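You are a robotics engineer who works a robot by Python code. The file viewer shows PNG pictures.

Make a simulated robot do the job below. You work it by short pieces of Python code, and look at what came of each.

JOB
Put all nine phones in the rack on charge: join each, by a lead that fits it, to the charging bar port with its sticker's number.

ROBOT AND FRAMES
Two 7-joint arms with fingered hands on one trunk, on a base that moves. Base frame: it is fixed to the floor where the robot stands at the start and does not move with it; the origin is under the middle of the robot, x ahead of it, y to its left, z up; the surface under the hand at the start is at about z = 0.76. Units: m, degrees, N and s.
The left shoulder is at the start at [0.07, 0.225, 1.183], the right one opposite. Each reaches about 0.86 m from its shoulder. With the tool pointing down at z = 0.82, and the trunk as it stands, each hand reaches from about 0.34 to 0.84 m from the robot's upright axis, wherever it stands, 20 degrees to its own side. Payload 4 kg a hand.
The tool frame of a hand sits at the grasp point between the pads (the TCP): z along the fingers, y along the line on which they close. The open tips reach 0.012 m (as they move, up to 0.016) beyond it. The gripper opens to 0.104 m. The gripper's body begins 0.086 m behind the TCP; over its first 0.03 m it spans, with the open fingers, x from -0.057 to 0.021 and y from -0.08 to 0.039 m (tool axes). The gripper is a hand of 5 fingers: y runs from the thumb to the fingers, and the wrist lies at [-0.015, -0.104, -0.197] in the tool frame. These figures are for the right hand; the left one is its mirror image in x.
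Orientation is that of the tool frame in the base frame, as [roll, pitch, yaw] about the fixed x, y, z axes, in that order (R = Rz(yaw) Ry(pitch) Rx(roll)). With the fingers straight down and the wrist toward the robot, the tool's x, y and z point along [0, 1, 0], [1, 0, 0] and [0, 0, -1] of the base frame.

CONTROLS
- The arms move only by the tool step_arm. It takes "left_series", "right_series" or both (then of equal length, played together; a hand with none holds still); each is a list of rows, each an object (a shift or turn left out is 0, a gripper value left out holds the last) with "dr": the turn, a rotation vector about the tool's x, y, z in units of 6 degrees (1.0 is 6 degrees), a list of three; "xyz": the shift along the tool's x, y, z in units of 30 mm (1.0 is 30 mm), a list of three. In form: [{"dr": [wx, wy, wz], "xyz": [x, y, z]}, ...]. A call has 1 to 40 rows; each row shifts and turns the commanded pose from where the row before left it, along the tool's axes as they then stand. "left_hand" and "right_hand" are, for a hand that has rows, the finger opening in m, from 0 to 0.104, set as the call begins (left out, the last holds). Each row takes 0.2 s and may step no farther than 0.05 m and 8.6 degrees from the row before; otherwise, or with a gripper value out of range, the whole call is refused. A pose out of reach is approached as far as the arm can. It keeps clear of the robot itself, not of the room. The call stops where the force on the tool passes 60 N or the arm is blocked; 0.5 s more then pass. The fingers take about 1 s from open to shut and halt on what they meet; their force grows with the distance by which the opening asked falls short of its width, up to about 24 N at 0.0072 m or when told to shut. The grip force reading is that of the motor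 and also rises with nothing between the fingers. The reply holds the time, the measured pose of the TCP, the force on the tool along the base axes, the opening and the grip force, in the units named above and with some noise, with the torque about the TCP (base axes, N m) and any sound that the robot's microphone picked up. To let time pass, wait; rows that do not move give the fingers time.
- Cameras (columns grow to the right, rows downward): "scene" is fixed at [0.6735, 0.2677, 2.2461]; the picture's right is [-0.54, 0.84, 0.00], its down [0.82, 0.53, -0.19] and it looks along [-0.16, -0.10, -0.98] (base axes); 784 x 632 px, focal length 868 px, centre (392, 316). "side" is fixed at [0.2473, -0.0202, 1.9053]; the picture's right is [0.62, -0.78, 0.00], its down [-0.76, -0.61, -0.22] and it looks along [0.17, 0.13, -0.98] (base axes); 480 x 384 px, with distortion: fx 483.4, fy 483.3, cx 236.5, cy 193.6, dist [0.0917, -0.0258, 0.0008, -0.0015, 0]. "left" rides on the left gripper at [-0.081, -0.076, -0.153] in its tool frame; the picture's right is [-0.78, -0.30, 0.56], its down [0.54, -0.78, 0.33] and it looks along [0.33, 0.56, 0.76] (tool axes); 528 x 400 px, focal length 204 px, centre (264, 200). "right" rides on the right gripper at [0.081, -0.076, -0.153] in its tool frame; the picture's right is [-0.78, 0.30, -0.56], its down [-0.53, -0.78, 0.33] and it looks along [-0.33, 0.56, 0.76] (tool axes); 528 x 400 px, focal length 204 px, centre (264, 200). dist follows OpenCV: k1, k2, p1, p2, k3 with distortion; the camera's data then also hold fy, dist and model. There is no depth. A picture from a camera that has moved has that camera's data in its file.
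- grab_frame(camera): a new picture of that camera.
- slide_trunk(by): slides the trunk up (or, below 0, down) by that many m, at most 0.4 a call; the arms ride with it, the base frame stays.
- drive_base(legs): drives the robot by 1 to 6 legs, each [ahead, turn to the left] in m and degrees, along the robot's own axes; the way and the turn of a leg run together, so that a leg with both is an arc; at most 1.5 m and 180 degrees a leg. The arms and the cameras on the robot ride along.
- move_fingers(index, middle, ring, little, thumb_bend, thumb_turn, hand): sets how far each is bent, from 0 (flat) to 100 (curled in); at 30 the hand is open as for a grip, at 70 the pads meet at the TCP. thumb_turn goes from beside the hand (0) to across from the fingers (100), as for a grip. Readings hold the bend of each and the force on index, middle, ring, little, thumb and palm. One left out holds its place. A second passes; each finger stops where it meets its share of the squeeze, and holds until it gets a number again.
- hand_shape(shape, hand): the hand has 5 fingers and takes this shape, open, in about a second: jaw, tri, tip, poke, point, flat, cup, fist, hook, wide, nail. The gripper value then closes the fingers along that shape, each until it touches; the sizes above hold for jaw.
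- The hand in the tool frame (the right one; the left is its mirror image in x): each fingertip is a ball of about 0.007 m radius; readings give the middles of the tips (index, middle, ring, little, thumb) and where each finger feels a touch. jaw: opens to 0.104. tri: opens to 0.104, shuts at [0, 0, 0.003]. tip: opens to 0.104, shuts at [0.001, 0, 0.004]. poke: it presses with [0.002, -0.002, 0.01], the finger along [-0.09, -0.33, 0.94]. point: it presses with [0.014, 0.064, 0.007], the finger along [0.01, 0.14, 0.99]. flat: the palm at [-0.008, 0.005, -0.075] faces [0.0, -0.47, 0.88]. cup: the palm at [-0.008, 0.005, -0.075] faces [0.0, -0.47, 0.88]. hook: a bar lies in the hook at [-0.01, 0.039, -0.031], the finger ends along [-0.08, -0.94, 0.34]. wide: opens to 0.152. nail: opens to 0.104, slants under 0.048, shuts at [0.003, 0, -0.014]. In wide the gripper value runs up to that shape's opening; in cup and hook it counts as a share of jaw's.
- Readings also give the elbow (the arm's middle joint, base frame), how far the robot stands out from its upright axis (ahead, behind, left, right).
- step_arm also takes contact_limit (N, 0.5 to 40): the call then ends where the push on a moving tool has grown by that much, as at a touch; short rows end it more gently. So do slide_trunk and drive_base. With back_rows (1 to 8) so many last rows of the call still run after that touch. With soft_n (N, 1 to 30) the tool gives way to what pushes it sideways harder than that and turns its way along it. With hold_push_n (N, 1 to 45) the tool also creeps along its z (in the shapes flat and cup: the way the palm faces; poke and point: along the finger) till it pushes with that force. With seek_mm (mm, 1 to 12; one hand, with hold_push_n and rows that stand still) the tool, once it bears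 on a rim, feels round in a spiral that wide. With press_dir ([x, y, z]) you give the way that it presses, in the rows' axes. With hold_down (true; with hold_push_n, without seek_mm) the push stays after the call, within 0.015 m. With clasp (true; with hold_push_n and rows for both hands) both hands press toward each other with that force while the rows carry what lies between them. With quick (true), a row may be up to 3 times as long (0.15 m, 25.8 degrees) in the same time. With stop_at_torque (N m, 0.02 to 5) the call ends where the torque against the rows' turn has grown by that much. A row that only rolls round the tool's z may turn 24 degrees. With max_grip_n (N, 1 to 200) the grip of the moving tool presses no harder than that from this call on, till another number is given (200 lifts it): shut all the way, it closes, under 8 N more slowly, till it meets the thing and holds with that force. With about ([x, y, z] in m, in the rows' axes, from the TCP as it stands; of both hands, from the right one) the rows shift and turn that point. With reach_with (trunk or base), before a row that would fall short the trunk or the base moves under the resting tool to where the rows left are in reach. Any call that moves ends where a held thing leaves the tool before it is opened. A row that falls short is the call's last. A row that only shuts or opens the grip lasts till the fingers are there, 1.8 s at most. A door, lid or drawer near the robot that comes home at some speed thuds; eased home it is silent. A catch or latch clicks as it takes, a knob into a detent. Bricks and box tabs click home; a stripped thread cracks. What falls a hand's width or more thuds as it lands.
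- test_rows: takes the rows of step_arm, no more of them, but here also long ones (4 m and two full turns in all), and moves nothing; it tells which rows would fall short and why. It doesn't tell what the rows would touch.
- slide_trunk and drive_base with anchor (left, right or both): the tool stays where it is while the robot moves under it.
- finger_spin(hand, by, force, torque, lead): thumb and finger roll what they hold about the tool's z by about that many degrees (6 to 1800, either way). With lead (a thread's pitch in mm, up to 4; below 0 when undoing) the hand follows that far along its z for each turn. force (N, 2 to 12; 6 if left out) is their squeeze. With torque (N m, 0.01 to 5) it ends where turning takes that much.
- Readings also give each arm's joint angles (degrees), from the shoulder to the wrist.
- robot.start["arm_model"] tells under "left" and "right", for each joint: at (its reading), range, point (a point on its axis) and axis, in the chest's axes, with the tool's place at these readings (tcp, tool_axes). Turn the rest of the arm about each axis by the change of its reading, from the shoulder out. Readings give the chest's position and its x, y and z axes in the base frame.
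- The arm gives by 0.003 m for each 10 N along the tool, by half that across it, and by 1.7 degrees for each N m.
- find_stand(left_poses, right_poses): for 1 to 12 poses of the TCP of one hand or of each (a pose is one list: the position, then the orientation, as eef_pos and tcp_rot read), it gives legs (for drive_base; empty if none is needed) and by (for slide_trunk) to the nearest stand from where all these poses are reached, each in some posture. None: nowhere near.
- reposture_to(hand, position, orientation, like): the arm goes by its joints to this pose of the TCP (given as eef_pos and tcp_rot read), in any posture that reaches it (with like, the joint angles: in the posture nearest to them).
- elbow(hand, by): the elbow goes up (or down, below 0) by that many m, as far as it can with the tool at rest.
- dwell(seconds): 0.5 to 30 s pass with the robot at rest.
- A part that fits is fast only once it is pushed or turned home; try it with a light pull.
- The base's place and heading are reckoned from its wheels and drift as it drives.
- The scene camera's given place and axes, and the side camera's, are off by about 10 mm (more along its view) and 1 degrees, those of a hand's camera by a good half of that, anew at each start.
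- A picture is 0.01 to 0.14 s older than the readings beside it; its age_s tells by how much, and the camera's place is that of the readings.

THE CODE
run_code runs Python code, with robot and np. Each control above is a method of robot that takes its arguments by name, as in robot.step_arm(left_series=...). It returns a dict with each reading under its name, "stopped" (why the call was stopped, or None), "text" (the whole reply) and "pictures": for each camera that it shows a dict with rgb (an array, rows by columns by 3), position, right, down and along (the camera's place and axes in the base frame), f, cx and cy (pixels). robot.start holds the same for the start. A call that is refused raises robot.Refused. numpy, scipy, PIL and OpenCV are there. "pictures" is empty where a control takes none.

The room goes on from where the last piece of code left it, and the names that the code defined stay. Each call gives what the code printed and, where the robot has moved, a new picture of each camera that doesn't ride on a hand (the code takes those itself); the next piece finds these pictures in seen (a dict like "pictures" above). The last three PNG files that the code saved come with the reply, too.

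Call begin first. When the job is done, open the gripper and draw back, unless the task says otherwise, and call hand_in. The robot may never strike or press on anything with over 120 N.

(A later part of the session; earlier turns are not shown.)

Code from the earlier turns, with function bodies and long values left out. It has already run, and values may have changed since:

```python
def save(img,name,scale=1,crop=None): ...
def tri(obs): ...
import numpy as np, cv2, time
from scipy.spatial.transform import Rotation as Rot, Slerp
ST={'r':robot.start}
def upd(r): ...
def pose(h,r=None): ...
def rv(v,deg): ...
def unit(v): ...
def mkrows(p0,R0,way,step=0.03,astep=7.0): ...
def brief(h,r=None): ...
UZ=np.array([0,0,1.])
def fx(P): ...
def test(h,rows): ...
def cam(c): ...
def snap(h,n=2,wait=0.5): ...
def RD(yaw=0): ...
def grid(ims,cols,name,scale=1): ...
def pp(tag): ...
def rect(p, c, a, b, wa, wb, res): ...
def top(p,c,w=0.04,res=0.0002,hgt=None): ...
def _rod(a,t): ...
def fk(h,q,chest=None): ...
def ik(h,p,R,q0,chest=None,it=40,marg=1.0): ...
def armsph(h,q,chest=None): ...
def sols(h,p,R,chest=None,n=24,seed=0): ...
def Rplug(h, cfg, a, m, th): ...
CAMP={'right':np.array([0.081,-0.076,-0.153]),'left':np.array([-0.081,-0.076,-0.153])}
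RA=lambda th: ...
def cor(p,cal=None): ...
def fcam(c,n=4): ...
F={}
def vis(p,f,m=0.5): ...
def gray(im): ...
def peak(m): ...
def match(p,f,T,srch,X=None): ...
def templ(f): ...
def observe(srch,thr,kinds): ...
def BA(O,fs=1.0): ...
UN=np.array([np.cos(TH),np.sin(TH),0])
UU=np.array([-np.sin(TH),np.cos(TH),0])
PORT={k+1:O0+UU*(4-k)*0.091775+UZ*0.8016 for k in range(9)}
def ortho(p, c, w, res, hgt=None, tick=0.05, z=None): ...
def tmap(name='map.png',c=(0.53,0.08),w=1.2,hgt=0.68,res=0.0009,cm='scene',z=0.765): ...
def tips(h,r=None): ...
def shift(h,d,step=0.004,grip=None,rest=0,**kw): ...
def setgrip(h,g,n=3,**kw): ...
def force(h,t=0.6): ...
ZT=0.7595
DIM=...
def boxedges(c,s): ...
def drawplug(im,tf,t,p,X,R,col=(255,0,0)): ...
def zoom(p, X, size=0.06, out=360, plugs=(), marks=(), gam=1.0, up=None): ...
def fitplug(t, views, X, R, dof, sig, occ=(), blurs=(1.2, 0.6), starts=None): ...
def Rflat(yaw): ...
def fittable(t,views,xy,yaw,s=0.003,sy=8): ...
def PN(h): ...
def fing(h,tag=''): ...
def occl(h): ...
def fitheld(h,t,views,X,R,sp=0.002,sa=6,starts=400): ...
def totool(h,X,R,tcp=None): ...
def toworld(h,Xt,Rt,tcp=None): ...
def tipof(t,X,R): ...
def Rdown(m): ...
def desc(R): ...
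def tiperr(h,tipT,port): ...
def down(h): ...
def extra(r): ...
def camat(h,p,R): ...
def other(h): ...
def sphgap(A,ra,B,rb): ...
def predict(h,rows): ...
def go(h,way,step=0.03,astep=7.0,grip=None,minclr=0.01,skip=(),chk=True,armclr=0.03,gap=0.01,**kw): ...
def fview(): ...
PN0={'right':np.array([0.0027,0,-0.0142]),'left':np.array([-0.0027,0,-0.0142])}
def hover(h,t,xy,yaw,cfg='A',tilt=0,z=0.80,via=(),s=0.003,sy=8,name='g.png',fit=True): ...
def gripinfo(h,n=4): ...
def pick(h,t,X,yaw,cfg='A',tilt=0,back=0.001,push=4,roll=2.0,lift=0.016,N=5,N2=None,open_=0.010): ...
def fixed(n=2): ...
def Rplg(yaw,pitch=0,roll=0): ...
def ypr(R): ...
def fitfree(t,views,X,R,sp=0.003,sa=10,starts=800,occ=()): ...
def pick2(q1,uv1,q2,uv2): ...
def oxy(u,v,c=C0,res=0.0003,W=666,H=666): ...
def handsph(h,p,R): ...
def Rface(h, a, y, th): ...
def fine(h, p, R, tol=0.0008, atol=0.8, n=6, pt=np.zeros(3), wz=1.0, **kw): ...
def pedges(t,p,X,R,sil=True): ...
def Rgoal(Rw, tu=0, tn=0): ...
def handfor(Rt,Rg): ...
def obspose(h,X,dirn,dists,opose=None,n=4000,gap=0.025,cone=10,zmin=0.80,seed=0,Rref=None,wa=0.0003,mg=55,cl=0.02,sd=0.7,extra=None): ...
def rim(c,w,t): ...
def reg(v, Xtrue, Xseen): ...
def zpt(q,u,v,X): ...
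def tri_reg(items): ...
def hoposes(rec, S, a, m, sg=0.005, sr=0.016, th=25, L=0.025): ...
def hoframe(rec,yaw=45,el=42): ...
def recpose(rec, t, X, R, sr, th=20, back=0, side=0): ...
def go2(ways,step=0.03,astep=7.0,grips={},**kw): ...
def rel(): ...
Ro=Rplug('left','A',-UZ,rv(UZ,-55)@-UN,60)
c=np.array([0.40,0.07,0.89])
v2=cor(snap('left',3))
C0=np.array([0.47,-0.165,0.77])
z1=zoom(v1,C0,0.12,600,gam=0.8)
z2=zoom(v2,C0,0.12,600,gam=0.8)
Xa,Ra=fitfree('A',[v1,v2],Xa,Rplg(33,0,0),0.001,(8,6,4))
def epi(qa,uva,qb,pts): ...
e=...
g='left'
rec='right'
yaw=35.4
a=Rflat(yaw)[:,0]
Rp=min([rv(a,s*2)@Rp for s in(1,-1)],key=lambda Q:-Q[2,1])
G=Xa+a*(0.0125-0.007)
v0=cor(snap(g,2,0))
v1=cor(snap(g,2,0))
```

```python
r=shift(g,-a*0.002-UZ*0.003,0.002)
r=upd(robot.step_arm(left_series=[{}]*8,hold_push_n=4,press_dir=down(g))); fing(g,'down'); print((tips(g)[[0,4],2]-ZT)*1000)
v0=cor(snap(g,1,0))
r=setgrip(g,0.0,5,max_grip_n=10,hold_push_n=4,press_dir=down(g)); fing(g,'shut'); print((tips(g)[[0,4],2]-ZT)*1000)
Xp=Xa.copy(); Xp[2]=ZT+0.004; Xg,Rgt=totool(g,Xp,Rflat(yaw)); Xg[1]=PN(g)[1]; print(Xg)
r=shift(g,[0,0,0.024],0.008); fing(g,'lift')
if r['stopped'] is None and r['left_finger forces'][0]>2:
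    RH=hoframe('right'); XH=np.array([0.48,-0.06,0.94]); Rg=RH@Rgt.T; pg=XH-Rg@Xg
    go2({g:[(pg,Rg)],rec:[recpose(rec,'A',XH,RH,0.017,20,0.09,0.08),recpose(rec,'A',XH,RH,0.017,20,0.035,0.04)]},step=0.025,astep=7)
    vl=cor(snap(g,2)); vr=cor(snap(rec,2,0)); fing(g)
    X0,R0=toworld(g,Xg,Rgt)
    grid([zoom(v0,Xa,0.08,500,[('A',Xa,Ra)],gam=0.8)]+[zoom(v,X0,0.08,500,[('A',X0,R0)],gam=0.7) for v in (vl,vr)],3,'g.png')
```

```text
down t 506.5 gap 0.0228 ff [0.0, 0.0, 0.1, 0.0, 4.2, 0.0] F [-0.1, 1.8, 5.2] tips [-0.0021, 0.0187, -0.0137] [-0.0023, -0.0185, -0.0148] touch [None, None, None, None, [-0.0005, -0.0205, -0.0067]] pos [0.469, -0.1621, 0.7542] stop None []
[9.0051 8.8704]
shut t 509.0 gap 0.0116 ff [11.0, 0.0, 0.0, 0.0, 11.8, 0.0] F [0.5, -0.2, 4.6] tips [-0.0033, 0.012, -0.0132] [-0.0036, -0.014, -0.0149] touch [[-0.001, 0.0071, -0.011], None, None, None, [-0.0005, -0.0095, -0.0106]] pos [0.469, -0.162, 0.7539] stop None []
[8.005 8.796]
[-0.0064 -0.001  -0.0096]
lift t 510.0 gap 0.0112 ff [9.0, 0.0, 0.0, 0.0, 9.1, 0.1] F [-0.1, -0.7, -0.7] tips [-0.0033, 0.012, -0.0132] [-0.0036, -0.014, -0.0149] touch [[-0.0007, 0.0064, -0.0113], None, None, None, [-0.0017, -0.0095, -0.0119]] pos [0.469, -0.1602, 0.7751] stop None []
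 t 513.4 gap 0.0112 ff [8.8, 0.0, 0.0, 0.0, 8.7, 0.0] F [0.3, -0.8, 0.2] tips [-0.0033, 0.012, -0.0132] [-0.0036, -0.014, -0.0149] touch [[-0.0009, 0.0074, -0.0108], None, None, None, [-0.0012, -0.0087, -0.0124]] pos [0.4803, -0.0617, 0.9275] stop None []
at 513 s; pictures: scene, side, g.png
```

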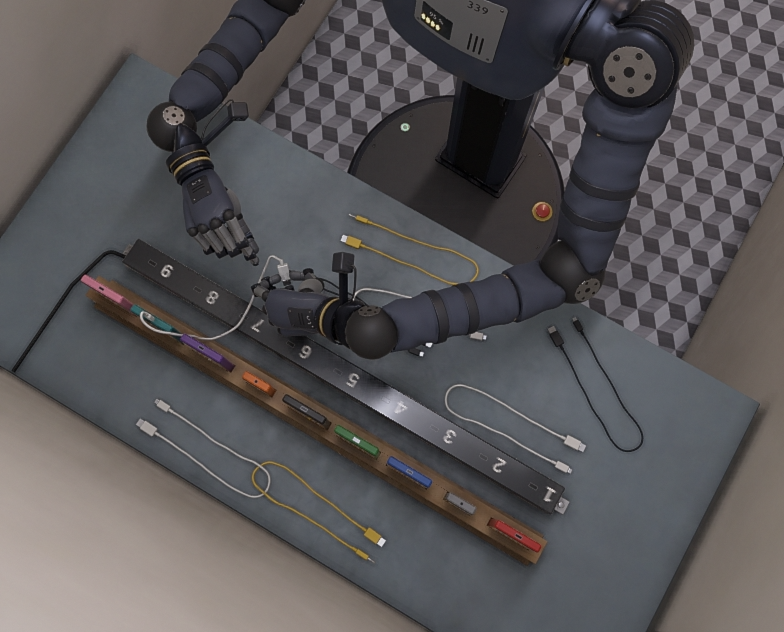

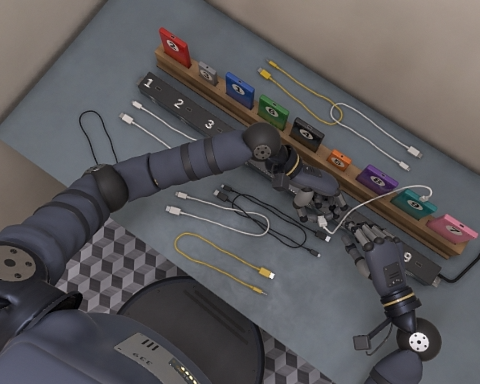

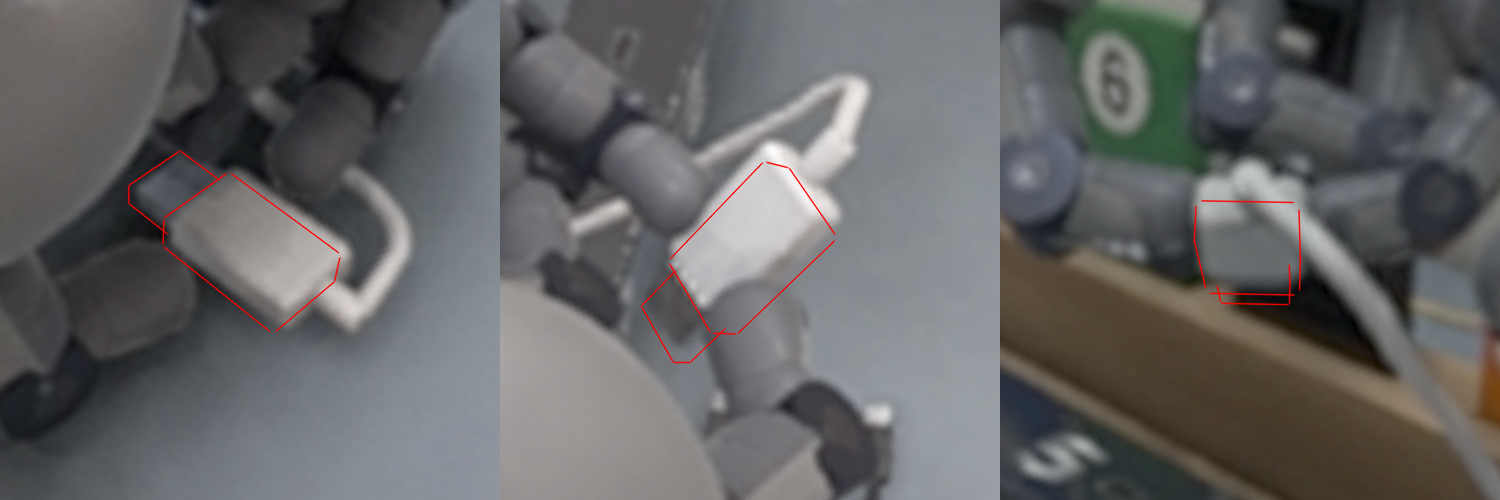

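```python
X1,R1=fitheld(g,'A',[vl,vr],X0+R0@[-0.002,0,0.001],R0@rv([0,1,0],8),0.001,4,starts=300); print((R0.T@(X1-X0)*1000).round(1),np.degrees(Rot.from_matrix(R0.T@R1).as_rotvec()).round(1))
ims=[zoom(v,X0,0.07,400,[('A',X1,R1)],gam=0.7) for v in (vl,vr)]
go(rec,[recpose(rec,'A',X1,R1,0.017,20,0.04,0.0),recpose(rec,'A',X1,R1,0.017,20,0.015,0.0),recpose(rec,'A',X1,R1,0.017,20)],gap=None,step=0.008,armclr=None,grip=0.024)
fin=recpose(rec,'A',X1,R1,0.017,20); print(fine(rec,fin[0],fin[1],0.0012,1.5,n=3))
vl=cor(snap(g,1,0)); vr=cor(snap(rec,1,0)); fing(g); fing(rec)
ims+=[zoom(v,X0,0.07,400,[('A',X1,R1)],gam=0.7) for v in (vl,vr)]
grid(ims,4,'g.png')
```

```text
[-1.7 -0.7  2.1] [-2.8  8.2 -2.8]
1.8
 t 517.9 gap 0.0112 ff [8.8, 0.0, 0.0, 0.1, 8.8, 0.0] F [0.7, 0.5, 0.0] tips [-0.0033, 0.012, -0.0132] [-0.0036, -0.014, -0.0149] touch [[-0.0006, 0.0071, -0.0113], None, None, None, [-0.0006, -0.0099, -0.0115]] pos [0.4803, -0.0616, 0.9275] stop None []
 t 517.9 gap 0.0224 ff [0.0, 0.0, 0.0, 0.0, 0.0, 0.0] F [0.7, 0.8, 0.2] tips [-0.0004, 0.0182, 0.0042] [-0.0004, -0.0204, 0.0029] touch None pos [0.4804, -0.0641, 0.947] stop None []
at 518 s; pictures: scene, side, g.png
```

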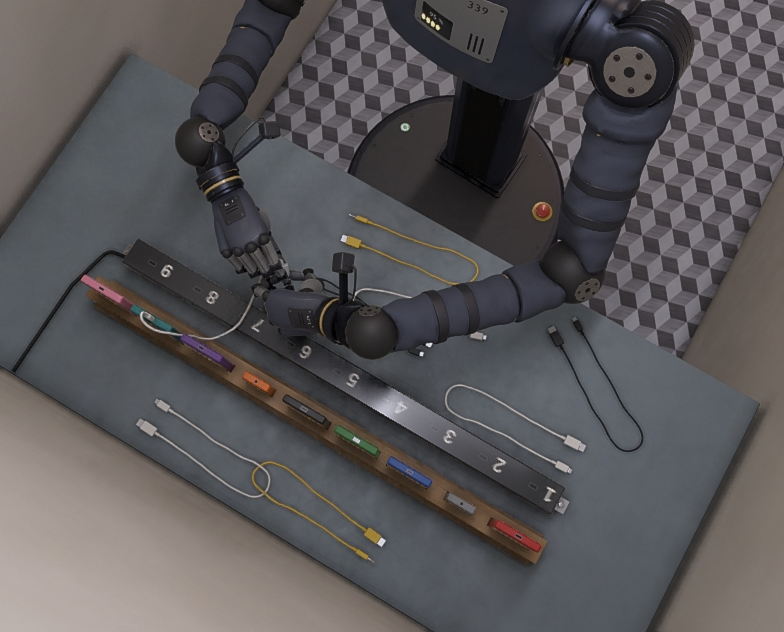

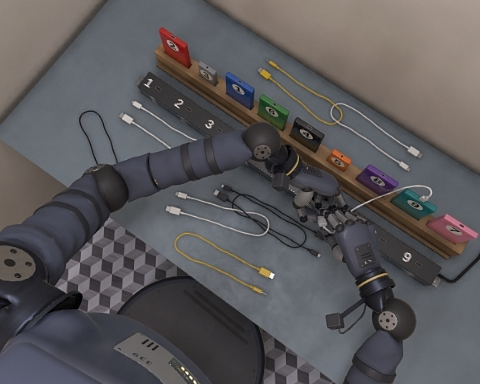

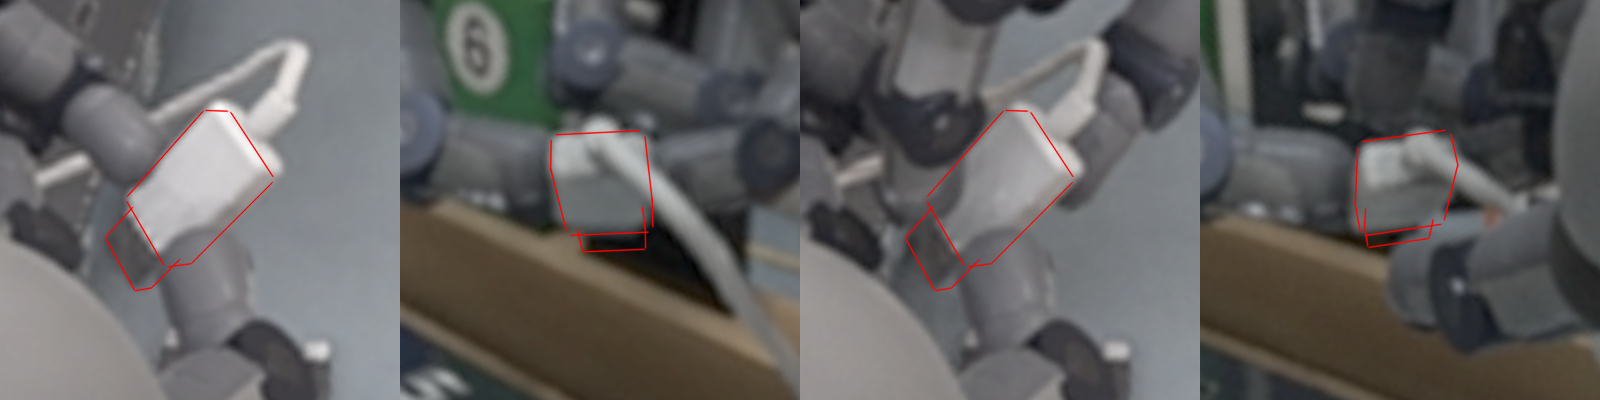

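```python
r=setgrip(rec,0.0,5,max_grip_n=12); fing(rec,'shut'); fing(g)
Xt,Rt=totool(rec,X1,R1)
if min(r[rec+'_finger forces'][0],r[rec+'_finger forces'][4])>5:
    r=setgrip(g,0.04,4); fing(g,'open'); fing(rec)
    p,R=pose(g); go(g,[(p+R1[:,0]*0.03+R1[:,2]*0.02,R),(p+R1[:,0]*0.03+R1[:,2]*0.06+[0,0.06,0],R)],gap=None,step=0.015)
    setgrip(rec,0.0,2,max_grip_n=18); gripinfo(rec,2)
    vl=cor(snap(g,2,0)); vr=cor(snap(rec,2,0)); X0,R0=toworld(rec,Xt,Rt)
    grid([zoom(v,X0,0.07,500,[('A',X0,R0)],gam=0.7) for v in (vl,vr)],2,'g.png')
```

```text
shut t 520.1 gap 0.0018 ff [12.8, 0.0, 0.0, 0.0, 11.5, 0.0] F [0.5, 1.2, 1.2] tips [0.0006, 0.0062, 0.0051] [-0.0005, -0.011, 0.0027] touch [[0.0007, 0.0017, 0.0053], None, None, None, [0.0, -0.0057, 0.0023]] pos [0.4806, -0.0641, 0.9471] stop None []
 t 520.1 gap 0.0111 ff [8.4, 0.1, 0.0, 0.0, 8.4, 0.1] F [-0.5, -1.1, -1.0] tips [-0.0033, 0.012, -0.0132] [-0.0036, -0.014, -0.0149] touch [[-0.0019, 0.006, -0.0109], None, None, None, [-0.0017, -0.0091, -0.013]] pos [0.4801, -0.0619, 0.9272] stop None []
open t 522.0 gap 0.0404 ff [0.1, 0.0, 0.0, 0.0, 0.1, 0.0] F [0.7, 0.2, -0.5] tips [-0.0011, 0.0279, -0.0143] [-0.0013, -0.0276, -0.014] touch None pos [0.4804, -0.0616, 0.9275] stop None []
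 t 522.0 gap 0.0017 ff [12.0, 0.0, 0.1, 0.0, 12.1, 0.0] F [0.1, 0.0, 0.3] tips [0.0006, 0.0062, 0.0051] [0.0004, -0.0112, 0.0018] touch [[0.0017, 0.002, 0.0056], None, None, None, [-0.0002, -0.0058, 0.0031]] pos [0.4805, -0.0643, 0.9469] stop None []
t 525.5 touch-ball idx [ 0.3 -4.4 -1.3] th [ 0.3  4.2 -0.3] centres apart 16.4 mid touch [ 0.3 -2.   3.4] N 17.6
at 526 s; pictures: scene, side, g.png
```

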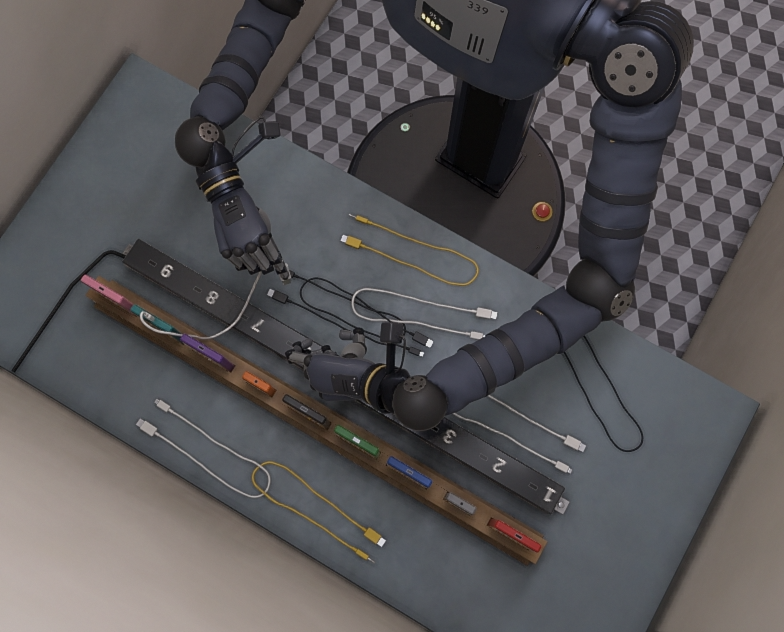

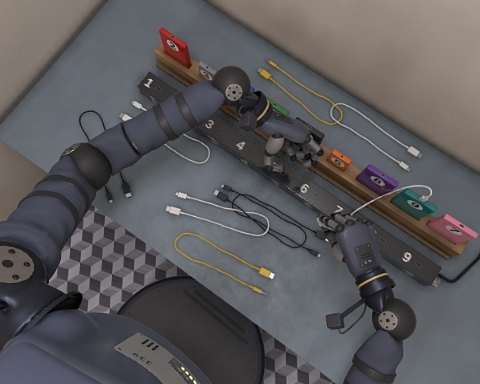

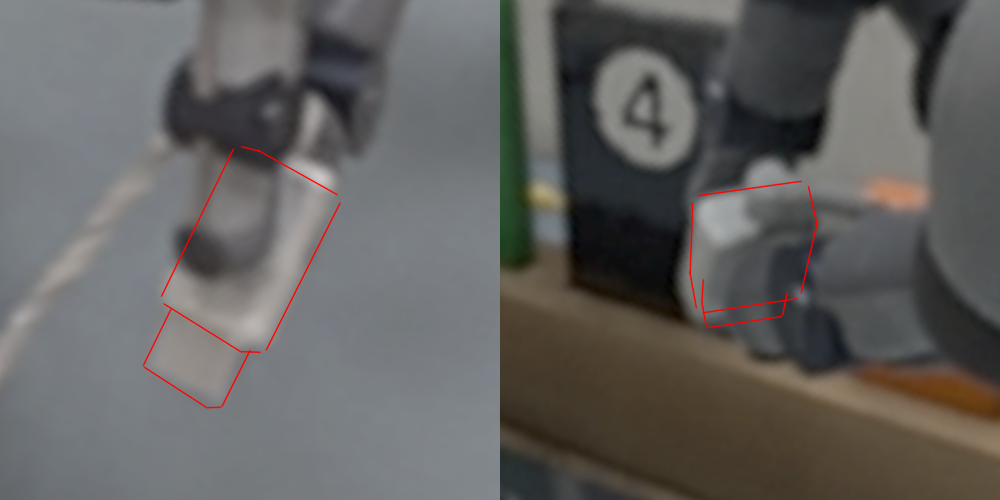

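```python
lib=r'''
def toport(h,t,Xt,Rt,port,hgt=0.007,via=(),tu=0,minclr=0.002):
    tipT=tipof(t,Xt,Rt); Rg=Rdown(UN*np.sign(Rt[1,2])); RI=handfor(Rt,rv(UN,tu)@Rg)
    go(h,[(np.array(v)-RI@tipT,RI) for v in via]+[(port+UZ*0.04-RI@tipT,RI),(port+UZ*(hgt+0.002)-RI@tipT,RI)],step=0.02,astep=6,minclr=minclr)
    fine(h,port+UZ*hgt,RI,0.0012,pt=tipT,n=3); return tipT,RI
'''
open('lib22.py','w').write(lib); exec(lib)
tgt=PORT[9]
tipT,RI=toport(rec,'A',Xt,Rt,tgt,via=[(0.49,-0.2,0.92),(0.52,-0.32,0.88)]); brief(rec); print(ST['r']['right_elbow'])
Rr=Rplug('left','A',-UZ,rv(UZ,-40)@-UN,60)
DS=(0.15,0.18,0.22,0.26,0.3)
oa=obspose('left',tgt+UZ*0.012,[-0.2,1,0.45],DS,zmin=0.85,Rref=Rr,gap=0.04,cone=6); print(oa)
ob=obspose('left',tgt+UZ*0.012,[-1,0.6,0.3],DS,zmin=0.80,Rref=Rr,gap=0.04,cone=6); print(ob)
```

```text
right pos [ 0.5695 -0.2942  0.8371] rot [179.6, -20.1, 93.5] F [0.4, -0.2, 0.9] gap 0.0 ff [17.6, 0.1, 0.1, 0.0, 17.6, 0.1] q [13.4, 24.9, 0.3, 86.0, 46.1, -63.6, -1.9] stop None
[0.1617, -0.3648, 0.9788]
(array([ 0.6153, -0.246 ,  0.9713]), array([[ 0.3532, -0.5832,  0.7315],
       [ 0.1125, -0.7498, -0.6521],
       [ 0.9288,  0.3126, -0.1992]]), 0.22)
(array([ 0.6012, -0.1761,  0.9246]), array([[ 0.1011,  0.3235,  0.9408],
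       [ 0.5806, -0.7871,  0.2083],
       [ 0.8079,  0.5251, -0.2674]]), 0.18)
at 533 s; pictures: scene, side
```

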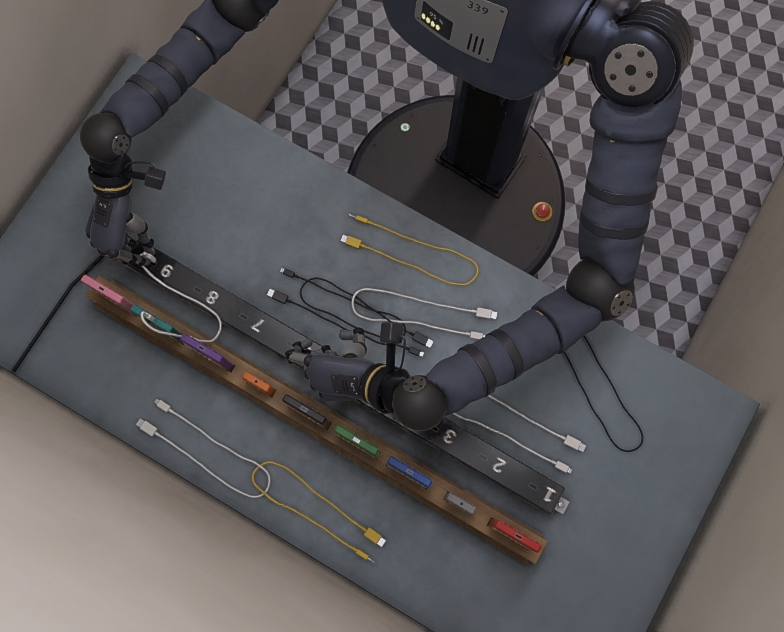

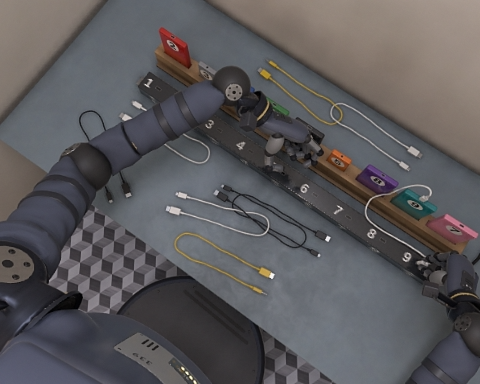

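```python
go('left',[(ob[0]+[-0.06,0.14,0.06],ob[1]),(ob[0]+[-0.015,0.01,0.01],ob[1])],step=0.025,grip=0.01); vb=cor(snap('left',3))
go('left',(oa[0],oa[1]),step=0.02); va=cor(snap('left',3)); vo=cor(snap(rec,3,0))
X0,R0=toworld(rec,Xt,Rt)
ZZ=[zoom(v,tgt+UZ*0.012,0.06,520,[('A',X0,R0)],rim(tgt,0.0145,0.007),gam=0.7) for v in (va,vb,vo)]
grid(ZZ,3,'g.png')
```

```text
at 542 s; pictures: scene, side, g.png
```

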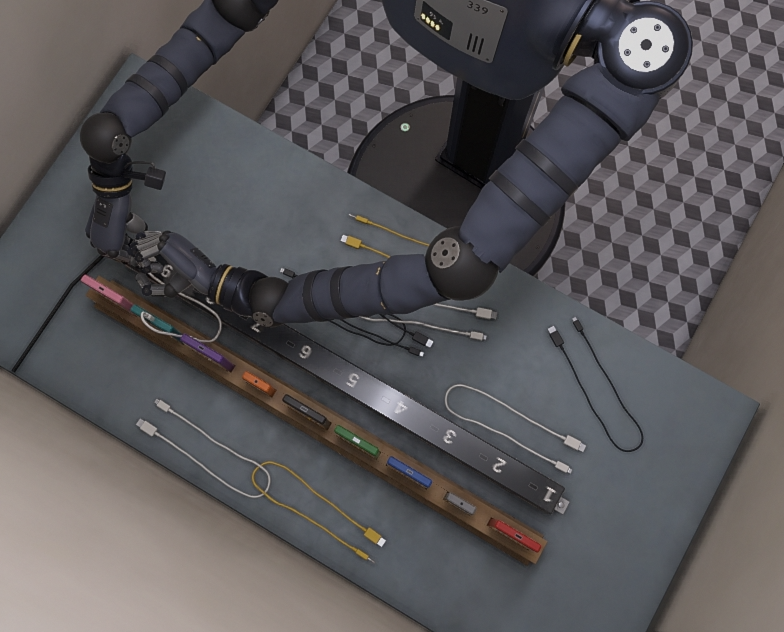

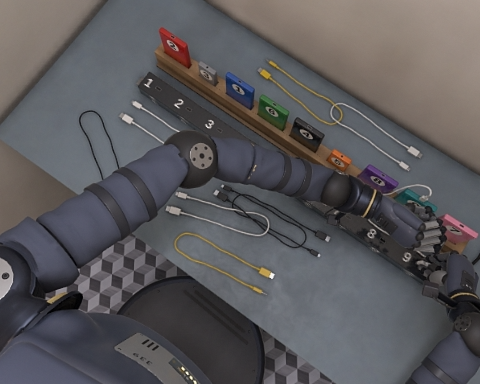

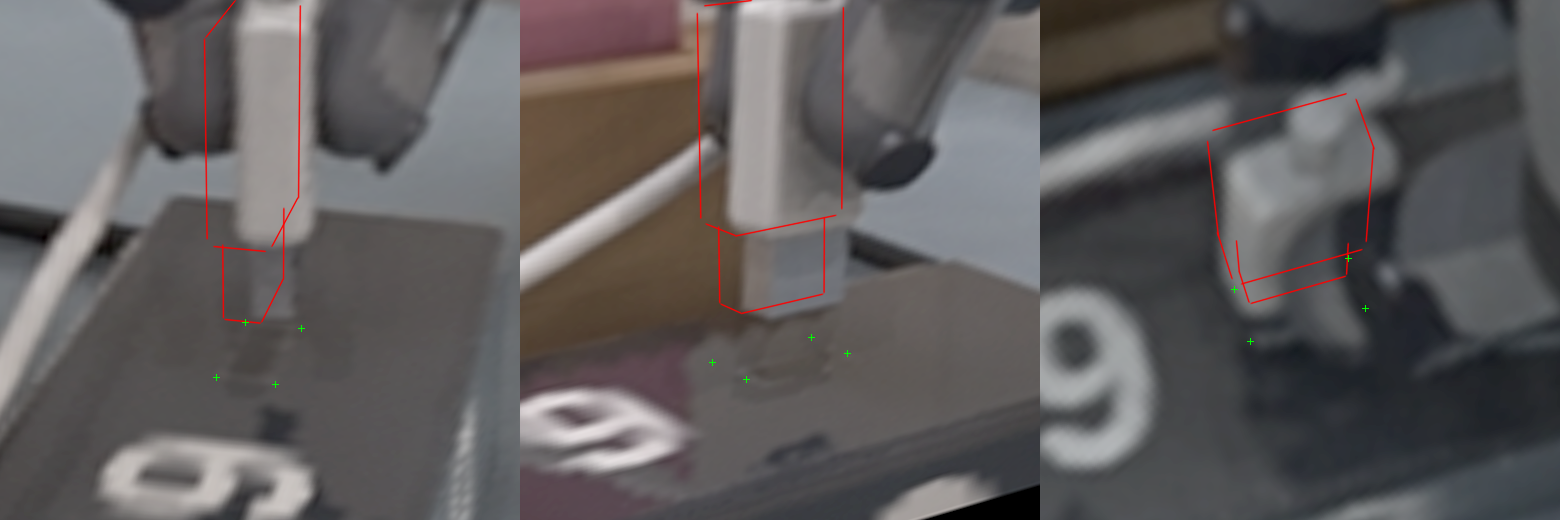

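```python
lib=r'''
TPL={n:templ(f)[0] for n,f in F.items() if n!='p8'}; TPL['p8']=TPL['p6']
def regto(v,names,srch=0.004,thr=0.6,verb=True):
    es=[]
    for n in names:
        f=F[n]; Xf=f['X']
        q=vis(v,f) 
        if q<=0:
            nn=np.cross(f['b'],f['a']); d=unit(v['position']-Xf)
            if nn@d<0.15: continue
            q=0.25
        T=TPL[n]
        if n[0] in 'dp': T=cv2.GaussianBlur(T,(0,0),0.5)
        sc_,X=match(v,f,T,srch*(1.5 if n[0]=='d' else 1))
        d=unit(Xf-v['position']); e=Xf-X; e-=d*(e@d)
        if verb: print('  reg',n,round(sc_,2),(e*1000).round(1))
        if sc_>thr and np.linalg.norm(e)<srch: es.append(e)
    w=dict(v)
    if es: w['position']=v['position']+np.mean(es,0)
    return w
def midtouch(h,n=3):
    A=gripinfo(h,n); return (A[0:3]+A[3:6])/2
def report(h,t,X,R,port):
    Xt,Rt=totool(h,X,R); tipT=tipof(t,Xt,Rt); print(desc(R),'tip err',tiperr(h,tipT,port),'centre-pinch (a,w,m)',(Rt.T@(Xt-PN(h))*1000).round(1)); return Xt,Rt,tipT
'''
open('lib23.py','w').write(lib); exec(lib)
W=[regto(v,['d9']) for v in (va,vb,vo)]
X1,R1=fitheld(rec,'A',W[:2],X0-UN*0.0025,rv(UZ,5)@R0,0.001,4,starts=800)
Xt,Rt,tipT=report(rec,'A',X1,R1,tgt)
grid([zoom(v,tgt+UZ*0.016,0.06,520,[('A',X1,R1)],rim(tgt,0.0145,0.007),gam=0.7) for v in W],3,'g.png')
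```

```text
reg d9 0.96 [-0.2 -0.2  0.3]
  reg d9 0.97 [1.5 1.9 1.4]
  reg d9 0.95 [0.6 1.1 0.3]
tilt n -0.6 u 3.3 yaw 5.5 tip err [-3.   3.1  9.3] centre-pinch (a,w,m) [ 0.4  2.7 -1.9]
at 542 s; pictures: g.png
```

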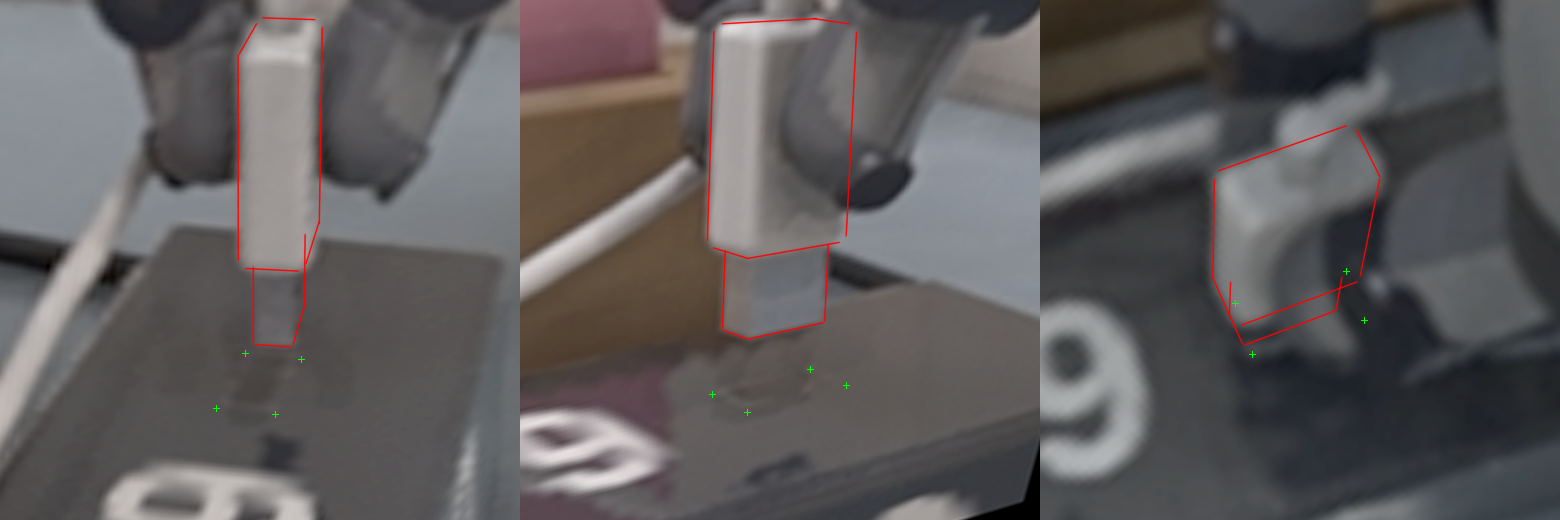

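```python
lib=r'''
def align(h,Xt,Rt,tipT,port,hgt=0.002,tol=0.0006,n=8):
    RI=handfor(Rt,Rdown(UN*np.sign(Rt[1,2])))
    p,R=pose(h); go(h,(port+UZ*(hgt+0.001)-RI@tipT,RI),step=0.004,astep=2,minclr=None,armclr=None,chk=False)
    e=fine(h,port+UZ*hgt,RI,tol,1.0,pt=tipT,wz=0.25,n=n); print('aligned',tiperr(h,tipT,port)); return RI
def push(h,tipT,port,N,rows=6,d=None,**kw):
    if d is None: r=setgrip(h,0.0,rows,hold_push_n=N,press_dir=down(h),**kw)
    else: r=shift(h,d,0.0007,hold_push_n=N,press_dir=down(h),rest=rows,**kw)
    Fm=r.get(h+'_mean force',r[h+'_ft_force'])
    print('push',N,'err',tiperr(h,tipT,port),'F(n,u,z)',np.round([np.dot(Fm,UN),np.dot(Fm,UU),Fm[2]],1),'ff',r[h+'_finger forces'],'heard',r.get('heard'),r['stopped'] or ''); return r
'''
open('lib24.py','w').write(lib); exec(lib)
RI=align(rec,Xt,Rt,tipT,tgt)
r=push(rec,tipT,tgt,3,8,max_grip_n=22); r=push(rec,tipT,tgt,3,5)
v=regto(cor(snap('left',2,0)),['d9']); X0,R0=toworld(rec,Xt,Rt)
save(zoom(v,tgt+UZ*0.016,0.06,520,[('A',X0,R0)],rim(tgt,0.0145,0.007),gam=0.7),'g.png')
```

```text
aligned [-0.2  0.1  2. ]
push 3 err [ 0.5  1.2 -1.2] F(n,u,z) [ 0.1 -0.4  1.8] ff [21.4, 0.0, 0.0, 0.1, 22.0, 0.0] heard None 
push 3 err [ 0.7  1.1 -1.1] F(n,u,z) [-0.4 -0.2  3. ] ff [22.3, 0.1, 0.0, 0.0, 22.6, 0.0] heard None 
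  reg d9 0.96 [-0.2 -0.2  0.2]
at 547 s; pictures: scene, side, g.png
```

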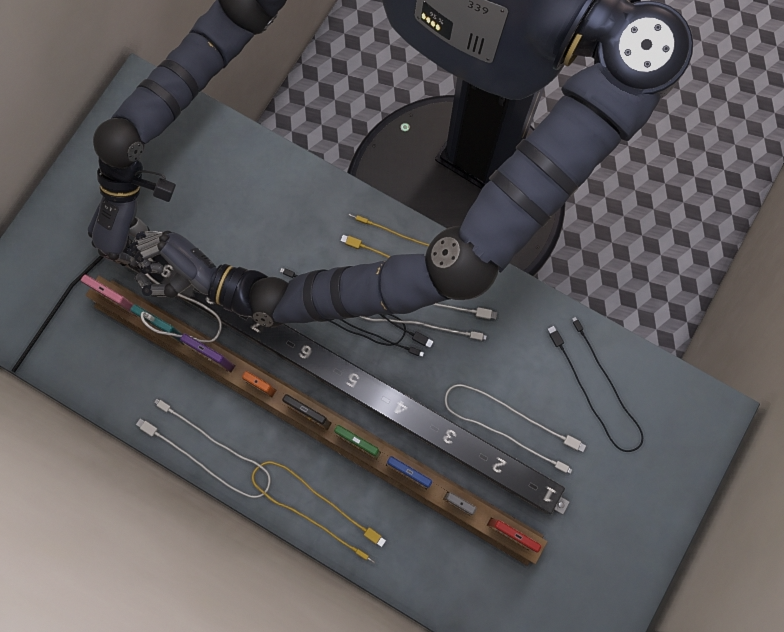

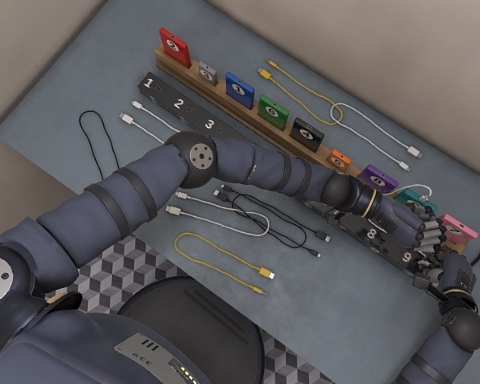

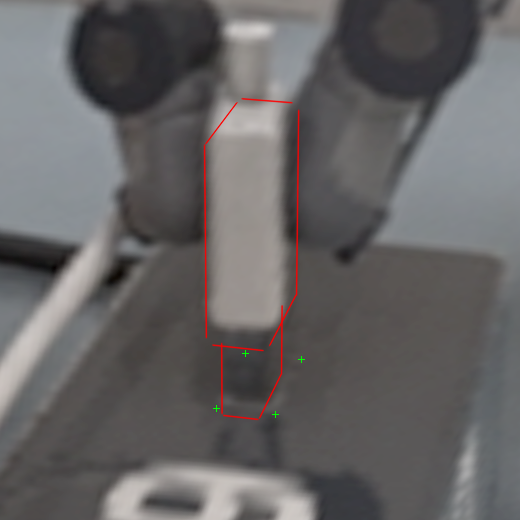

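```python
lib=r'''
def wiggle(h,tipT,port,rad,N=3,n=12,yaw=3,c=None):
    p,R=pose(h); T0=p+R@tipT; c=np.zeros(3) if c is None else c; way=[]
    for k in range(n+1):
        a=2*np.pi*k/n*(n/8); s=1 if k<n else 0
        Q=rv(UZ,s*yaw*np.sin(a*0.7)+1e-6)@R; way.append((T0+c+s*rad*(UU*np.cos(a)+UN*np.sin(a))-Q@tipT,Q))
    rows=mkrows(p,R,way,0.004,5)+[{}]*2
    r=upd(robot.step_arm(**{h+'_series':rows},hold_push_n=N,press_dir=down(h)))
    Fm=r.get(h+'_mean force',r[h+'_ft_force']); print('wiggle err',tiperr(h,tipT,port),'F',np.round([np.dot(Fm,UN),np.dot(Fm,UU),Fm[2]],1),r.get('heard'),r['stopped'] or ''); return r
'''
open('lib25.py','w').write(lib); exec(lib)
r=wiggle(rec,tipT,tgt,0.0015,c=UU*0.0005-UN*0.0004)
v=regto(cor(snap('left',2,0)),['d9']); X0,R0=toworld(rec,Xt,Rt)
save(zoom(v,tgt+UZ*0.016,0.06,520,[('A',X0,R0)],rim(tgt,0.0145,0.007),gam=0.7),'g.png')
```

```text
wiggle err [ 0.1  0.4 -2. ] F [-0.7  0.6  2.7] None 
  reg d9 0.96 [-0.2 -0.3  0.3]
at 550 s; pictures: scene, side, g.png
```

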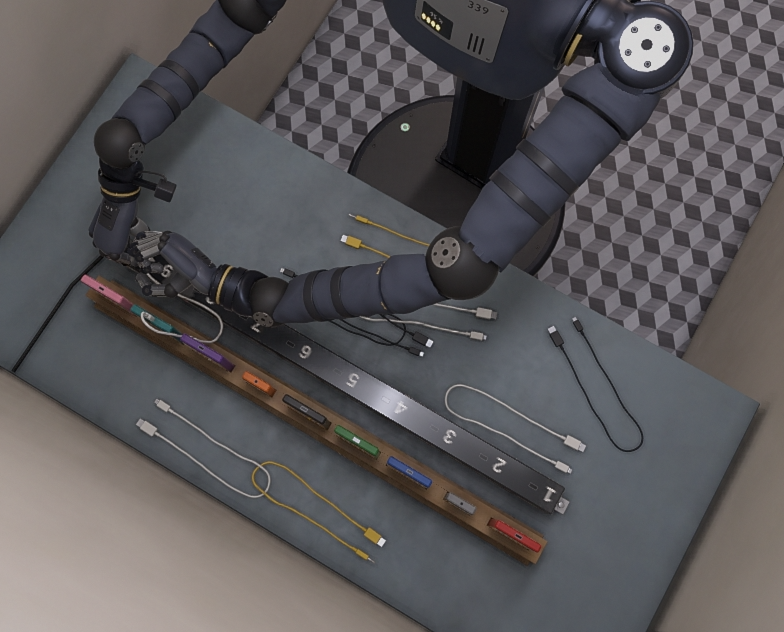

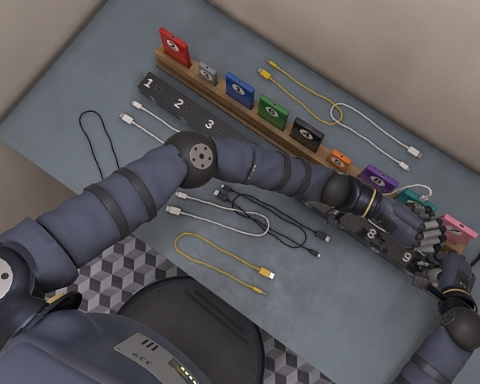

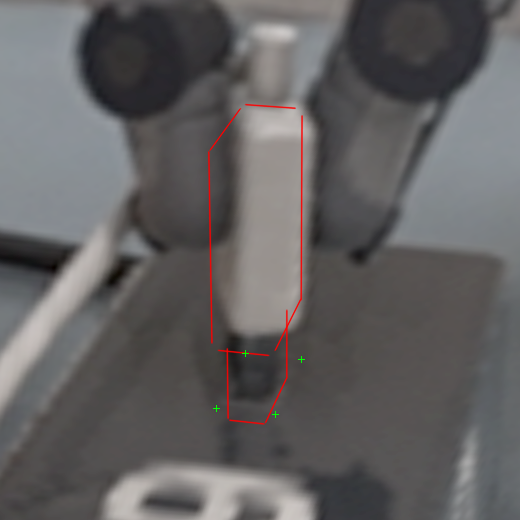

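```python
gripinfo(rec,3); print(ST['r']['right_fingertips'][0],ST['r']['right_fingertips'][4])
shift(rec,UZ*0.005,0.002,grip=0.0,max_grip_n=15); gripinfo(rec,3); print(ST['r']['right_fingertips'][0],ST['r']['right_fingertips'][4])
va=regto(cor(snap('left',3,0)),['d9'])
go('left',(ob[0]+[-0.015,0.01,0.01],ob[1]),step=0.02); vb=regto(cor(snap('left',3)),['d9']); vo=regto(cor(snap(rec,3,0)),['d9'])
X0,R0=toworld(rec,Xt,Rt)
X1,R1=fitheld(rec,'A',[va,vb,vo],X0+UZ*0.001-UU*0.002,rv(UZ,10)@R0,0.001,5,starts=1000)
_=report(rec,'A',X1,R1,tgt)
grid([zoom(v,tgt+UZ*0.018,0.06,520,[('A',X1,R1)],rim(tgt,0.0145,0.007),gam=0.7) for v in (va,vb,vo)],3,'g.png')
```

```text
t 551.0 touch-ball idx [-2.2 -3.9 -0.4] th [2.4 3.6 0.6] centres apart 16.5 mid touch [-1.7 -2.7  3. ] N 22.8
[0.002, 0.0047, 0.0043] [-0.0055, -0.0098, 0.0016]
t 552.9 touch-ball idx [-1.7 -3.3  0.9] th [2.8 3.6 1. ] centres apart 16.7 mid touch [-1.6 -3.2  3.4] N 17.0
[0.0017, 0.004, 0.0031] [-0.0059, -0.0108, 0.0018]
  reg d9 0.96 [-0.2 -0.2  0.3]
  reg d9 0.98 [0.9 0.8 1.2]
  reg d9 0.96 [0.7 1.1 0.2]
tilt n 4.0 u 2.1 yaw 18.1 tip err [ 0.1 -1.3  3.1] centre-pinch (a,w,m) [ 1.1  3.7 -0.1]
at 556 s; pictures: scene, side, g.png
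```

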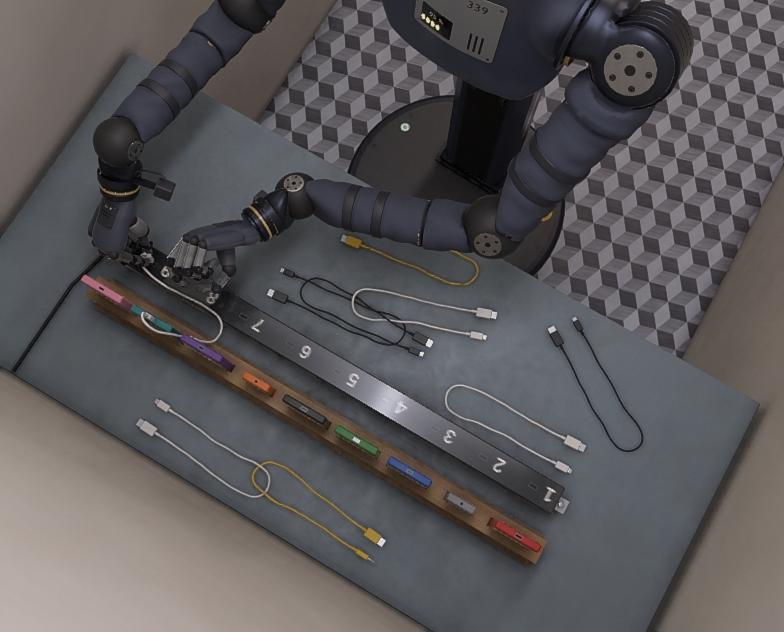

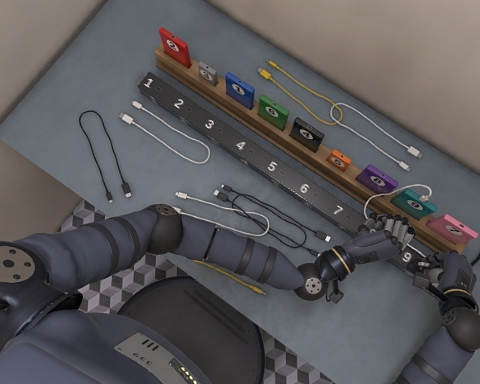

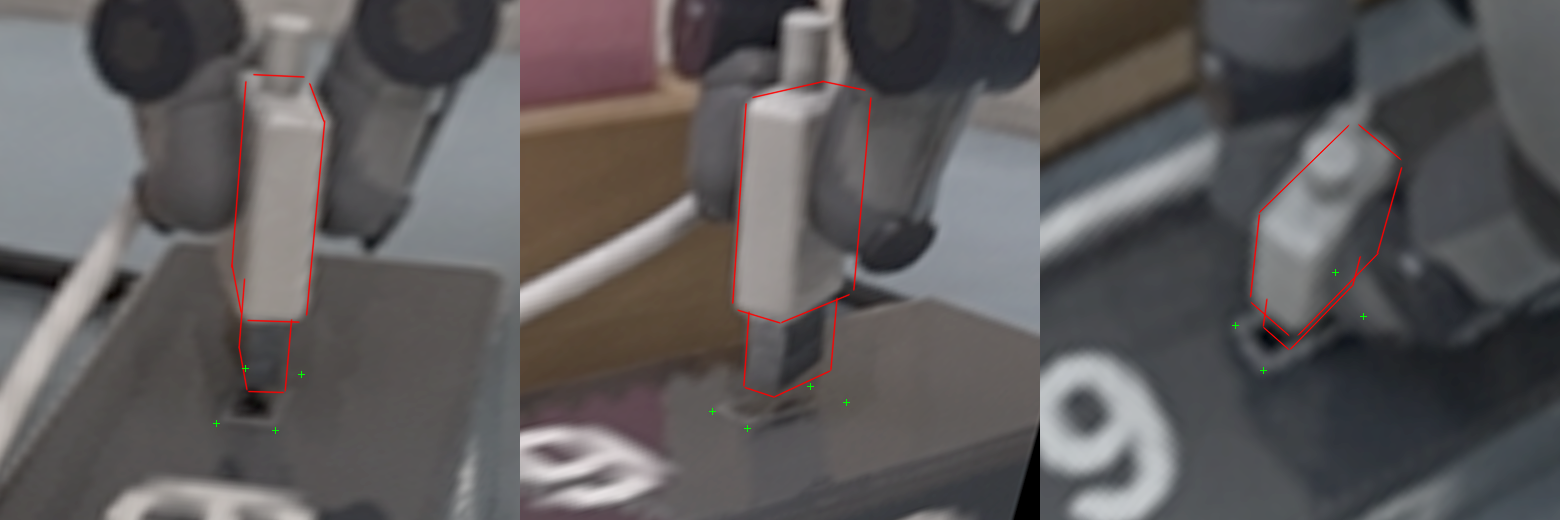

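```python
setgrip(rec,0.0,1,max_grip_n=12)
Xt,Rt,tipT=report(rec,'A',X1,rv(UZ,1)@R1,tgt)
RI=align(rec,Xt,Rt,tipT,tgt,0.0025); print(ST['r']['right_fingertips'][0],ST['r']['right_fingertips'][4])
v0=regto(cor(snap('left',2,0)),['d9']); X0,R0=toworld(rec,Xt,Rt); ims=[zoom(v0,tgt+UZ*0.016,0.06,500,[('A',X0,R0)],rim(tgt,0.0145,0.007),gam=0.7)]
vo=regto(cor(snap(rec,2,0)),['d9']); ims.append(zoom(vo,tgt+UZ*0.016,0.06,500,[('A',X0,R0)],rim(tgt,0.0145,0.007),gam=0.7))
r=push(rec,tipT,tgt,3,10)
v=regto(cor(snap('left',2,0)),['d9']); X0,R0=toworld(rec,Xt,Rt)
ims.append(zoom(v,tgt+UZ*0.016,0.06,500,[('A',X0,R0)],rim(tgt,0.0145,0.007),gam=0.7)); grid(ims,3,'g.png')
```

```text
tilt n 3.9 u 2.2 yaw 19.1 tip err [ 0.1 -1.2  3.1] centre-pinch (a,w,m) [0.4 3.3 0.3]
aligned [-0.1  0.5  1.5]
[0.0027, 0.0027, 0.0028] [-0.0061, -0.0116, 0.003]
  reg d9 0.97 [0.9 0.8 1.2]
  reg d9 0.97 [ 0.3  1.2 -0.1]
push 3 err [-0.1  1.   0.9] F(n,u,z) [-0.2  0.1  2.3] ff [14.3, 0.1, 0.0, 0.0, 14.7, 0.0] heard None 
  reg d9 0.97 [0.4 0.6 0.3]
at 562 s; pictures: scene, side, g.png
```

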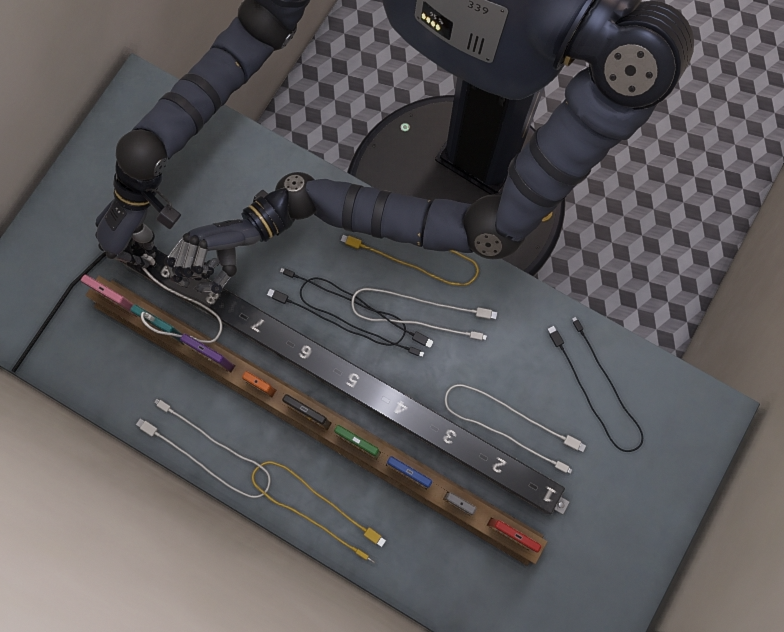

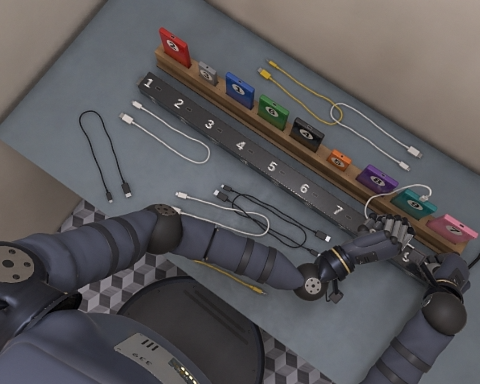

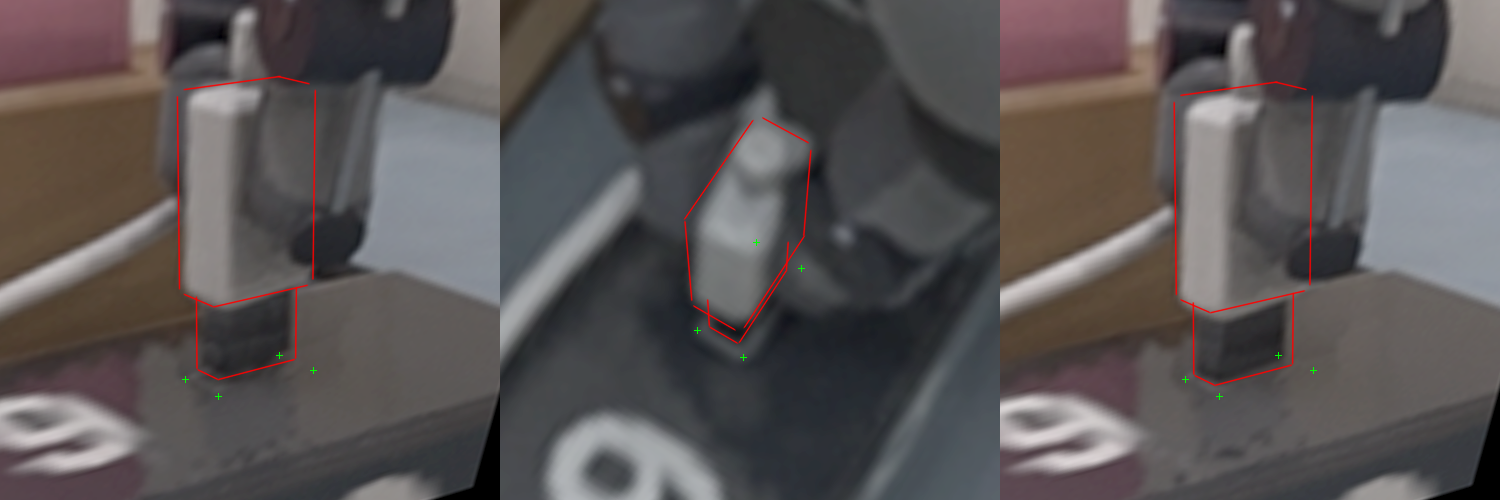

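```python
vo=regto(cor(snap(rec,2,0)),['d9']); v=regto(cor(snap('left',2,0)),['d9']); fing(rec)
X0,R0=toworld(rec,Xt,Rt)
X1,R1=fitheld(rec,'A',[v,vo],X0,rv(UZ,5)@R0,0.0007,3.5,starts=600)
_=report(rec,'A',X1,R1,tgt)
grid([zoom(w,tgt+UZ*0.016,0.05,700,[('A',X1,R1)],rim(tgt,0.0145,0.007),gam=0.6) for w in (v,vo)],2,'g.png')
```

```text
reg d9 0.97 [-1.3  0.4 -0.3]
  reg d9 0.97 [0.4 0.6 0.3]
 t 561.7 gap 0.0 ff [14.3, 0.1, 0.0, 0.0, 14.7, 0.0] F [-0.6, -0.1, 4.1] tips [0.0027, 0.0027, 0.0028] [-0.0061, -0.0116, 0.003] touch [[0.0004, 0.0006, 0.0035], None, None, None, [-0.0023, -0.0065, 0.0027]] pos [0.572, -0.2946, 0.8284] stop None []
tilt n 3.3 u 0.8 yaw 6.7 tip err [1.1 0.6 0.3] centre-pinch (a,w,m) [1.6 1.9 0.8]
at 562 s; pictures: g.png
```

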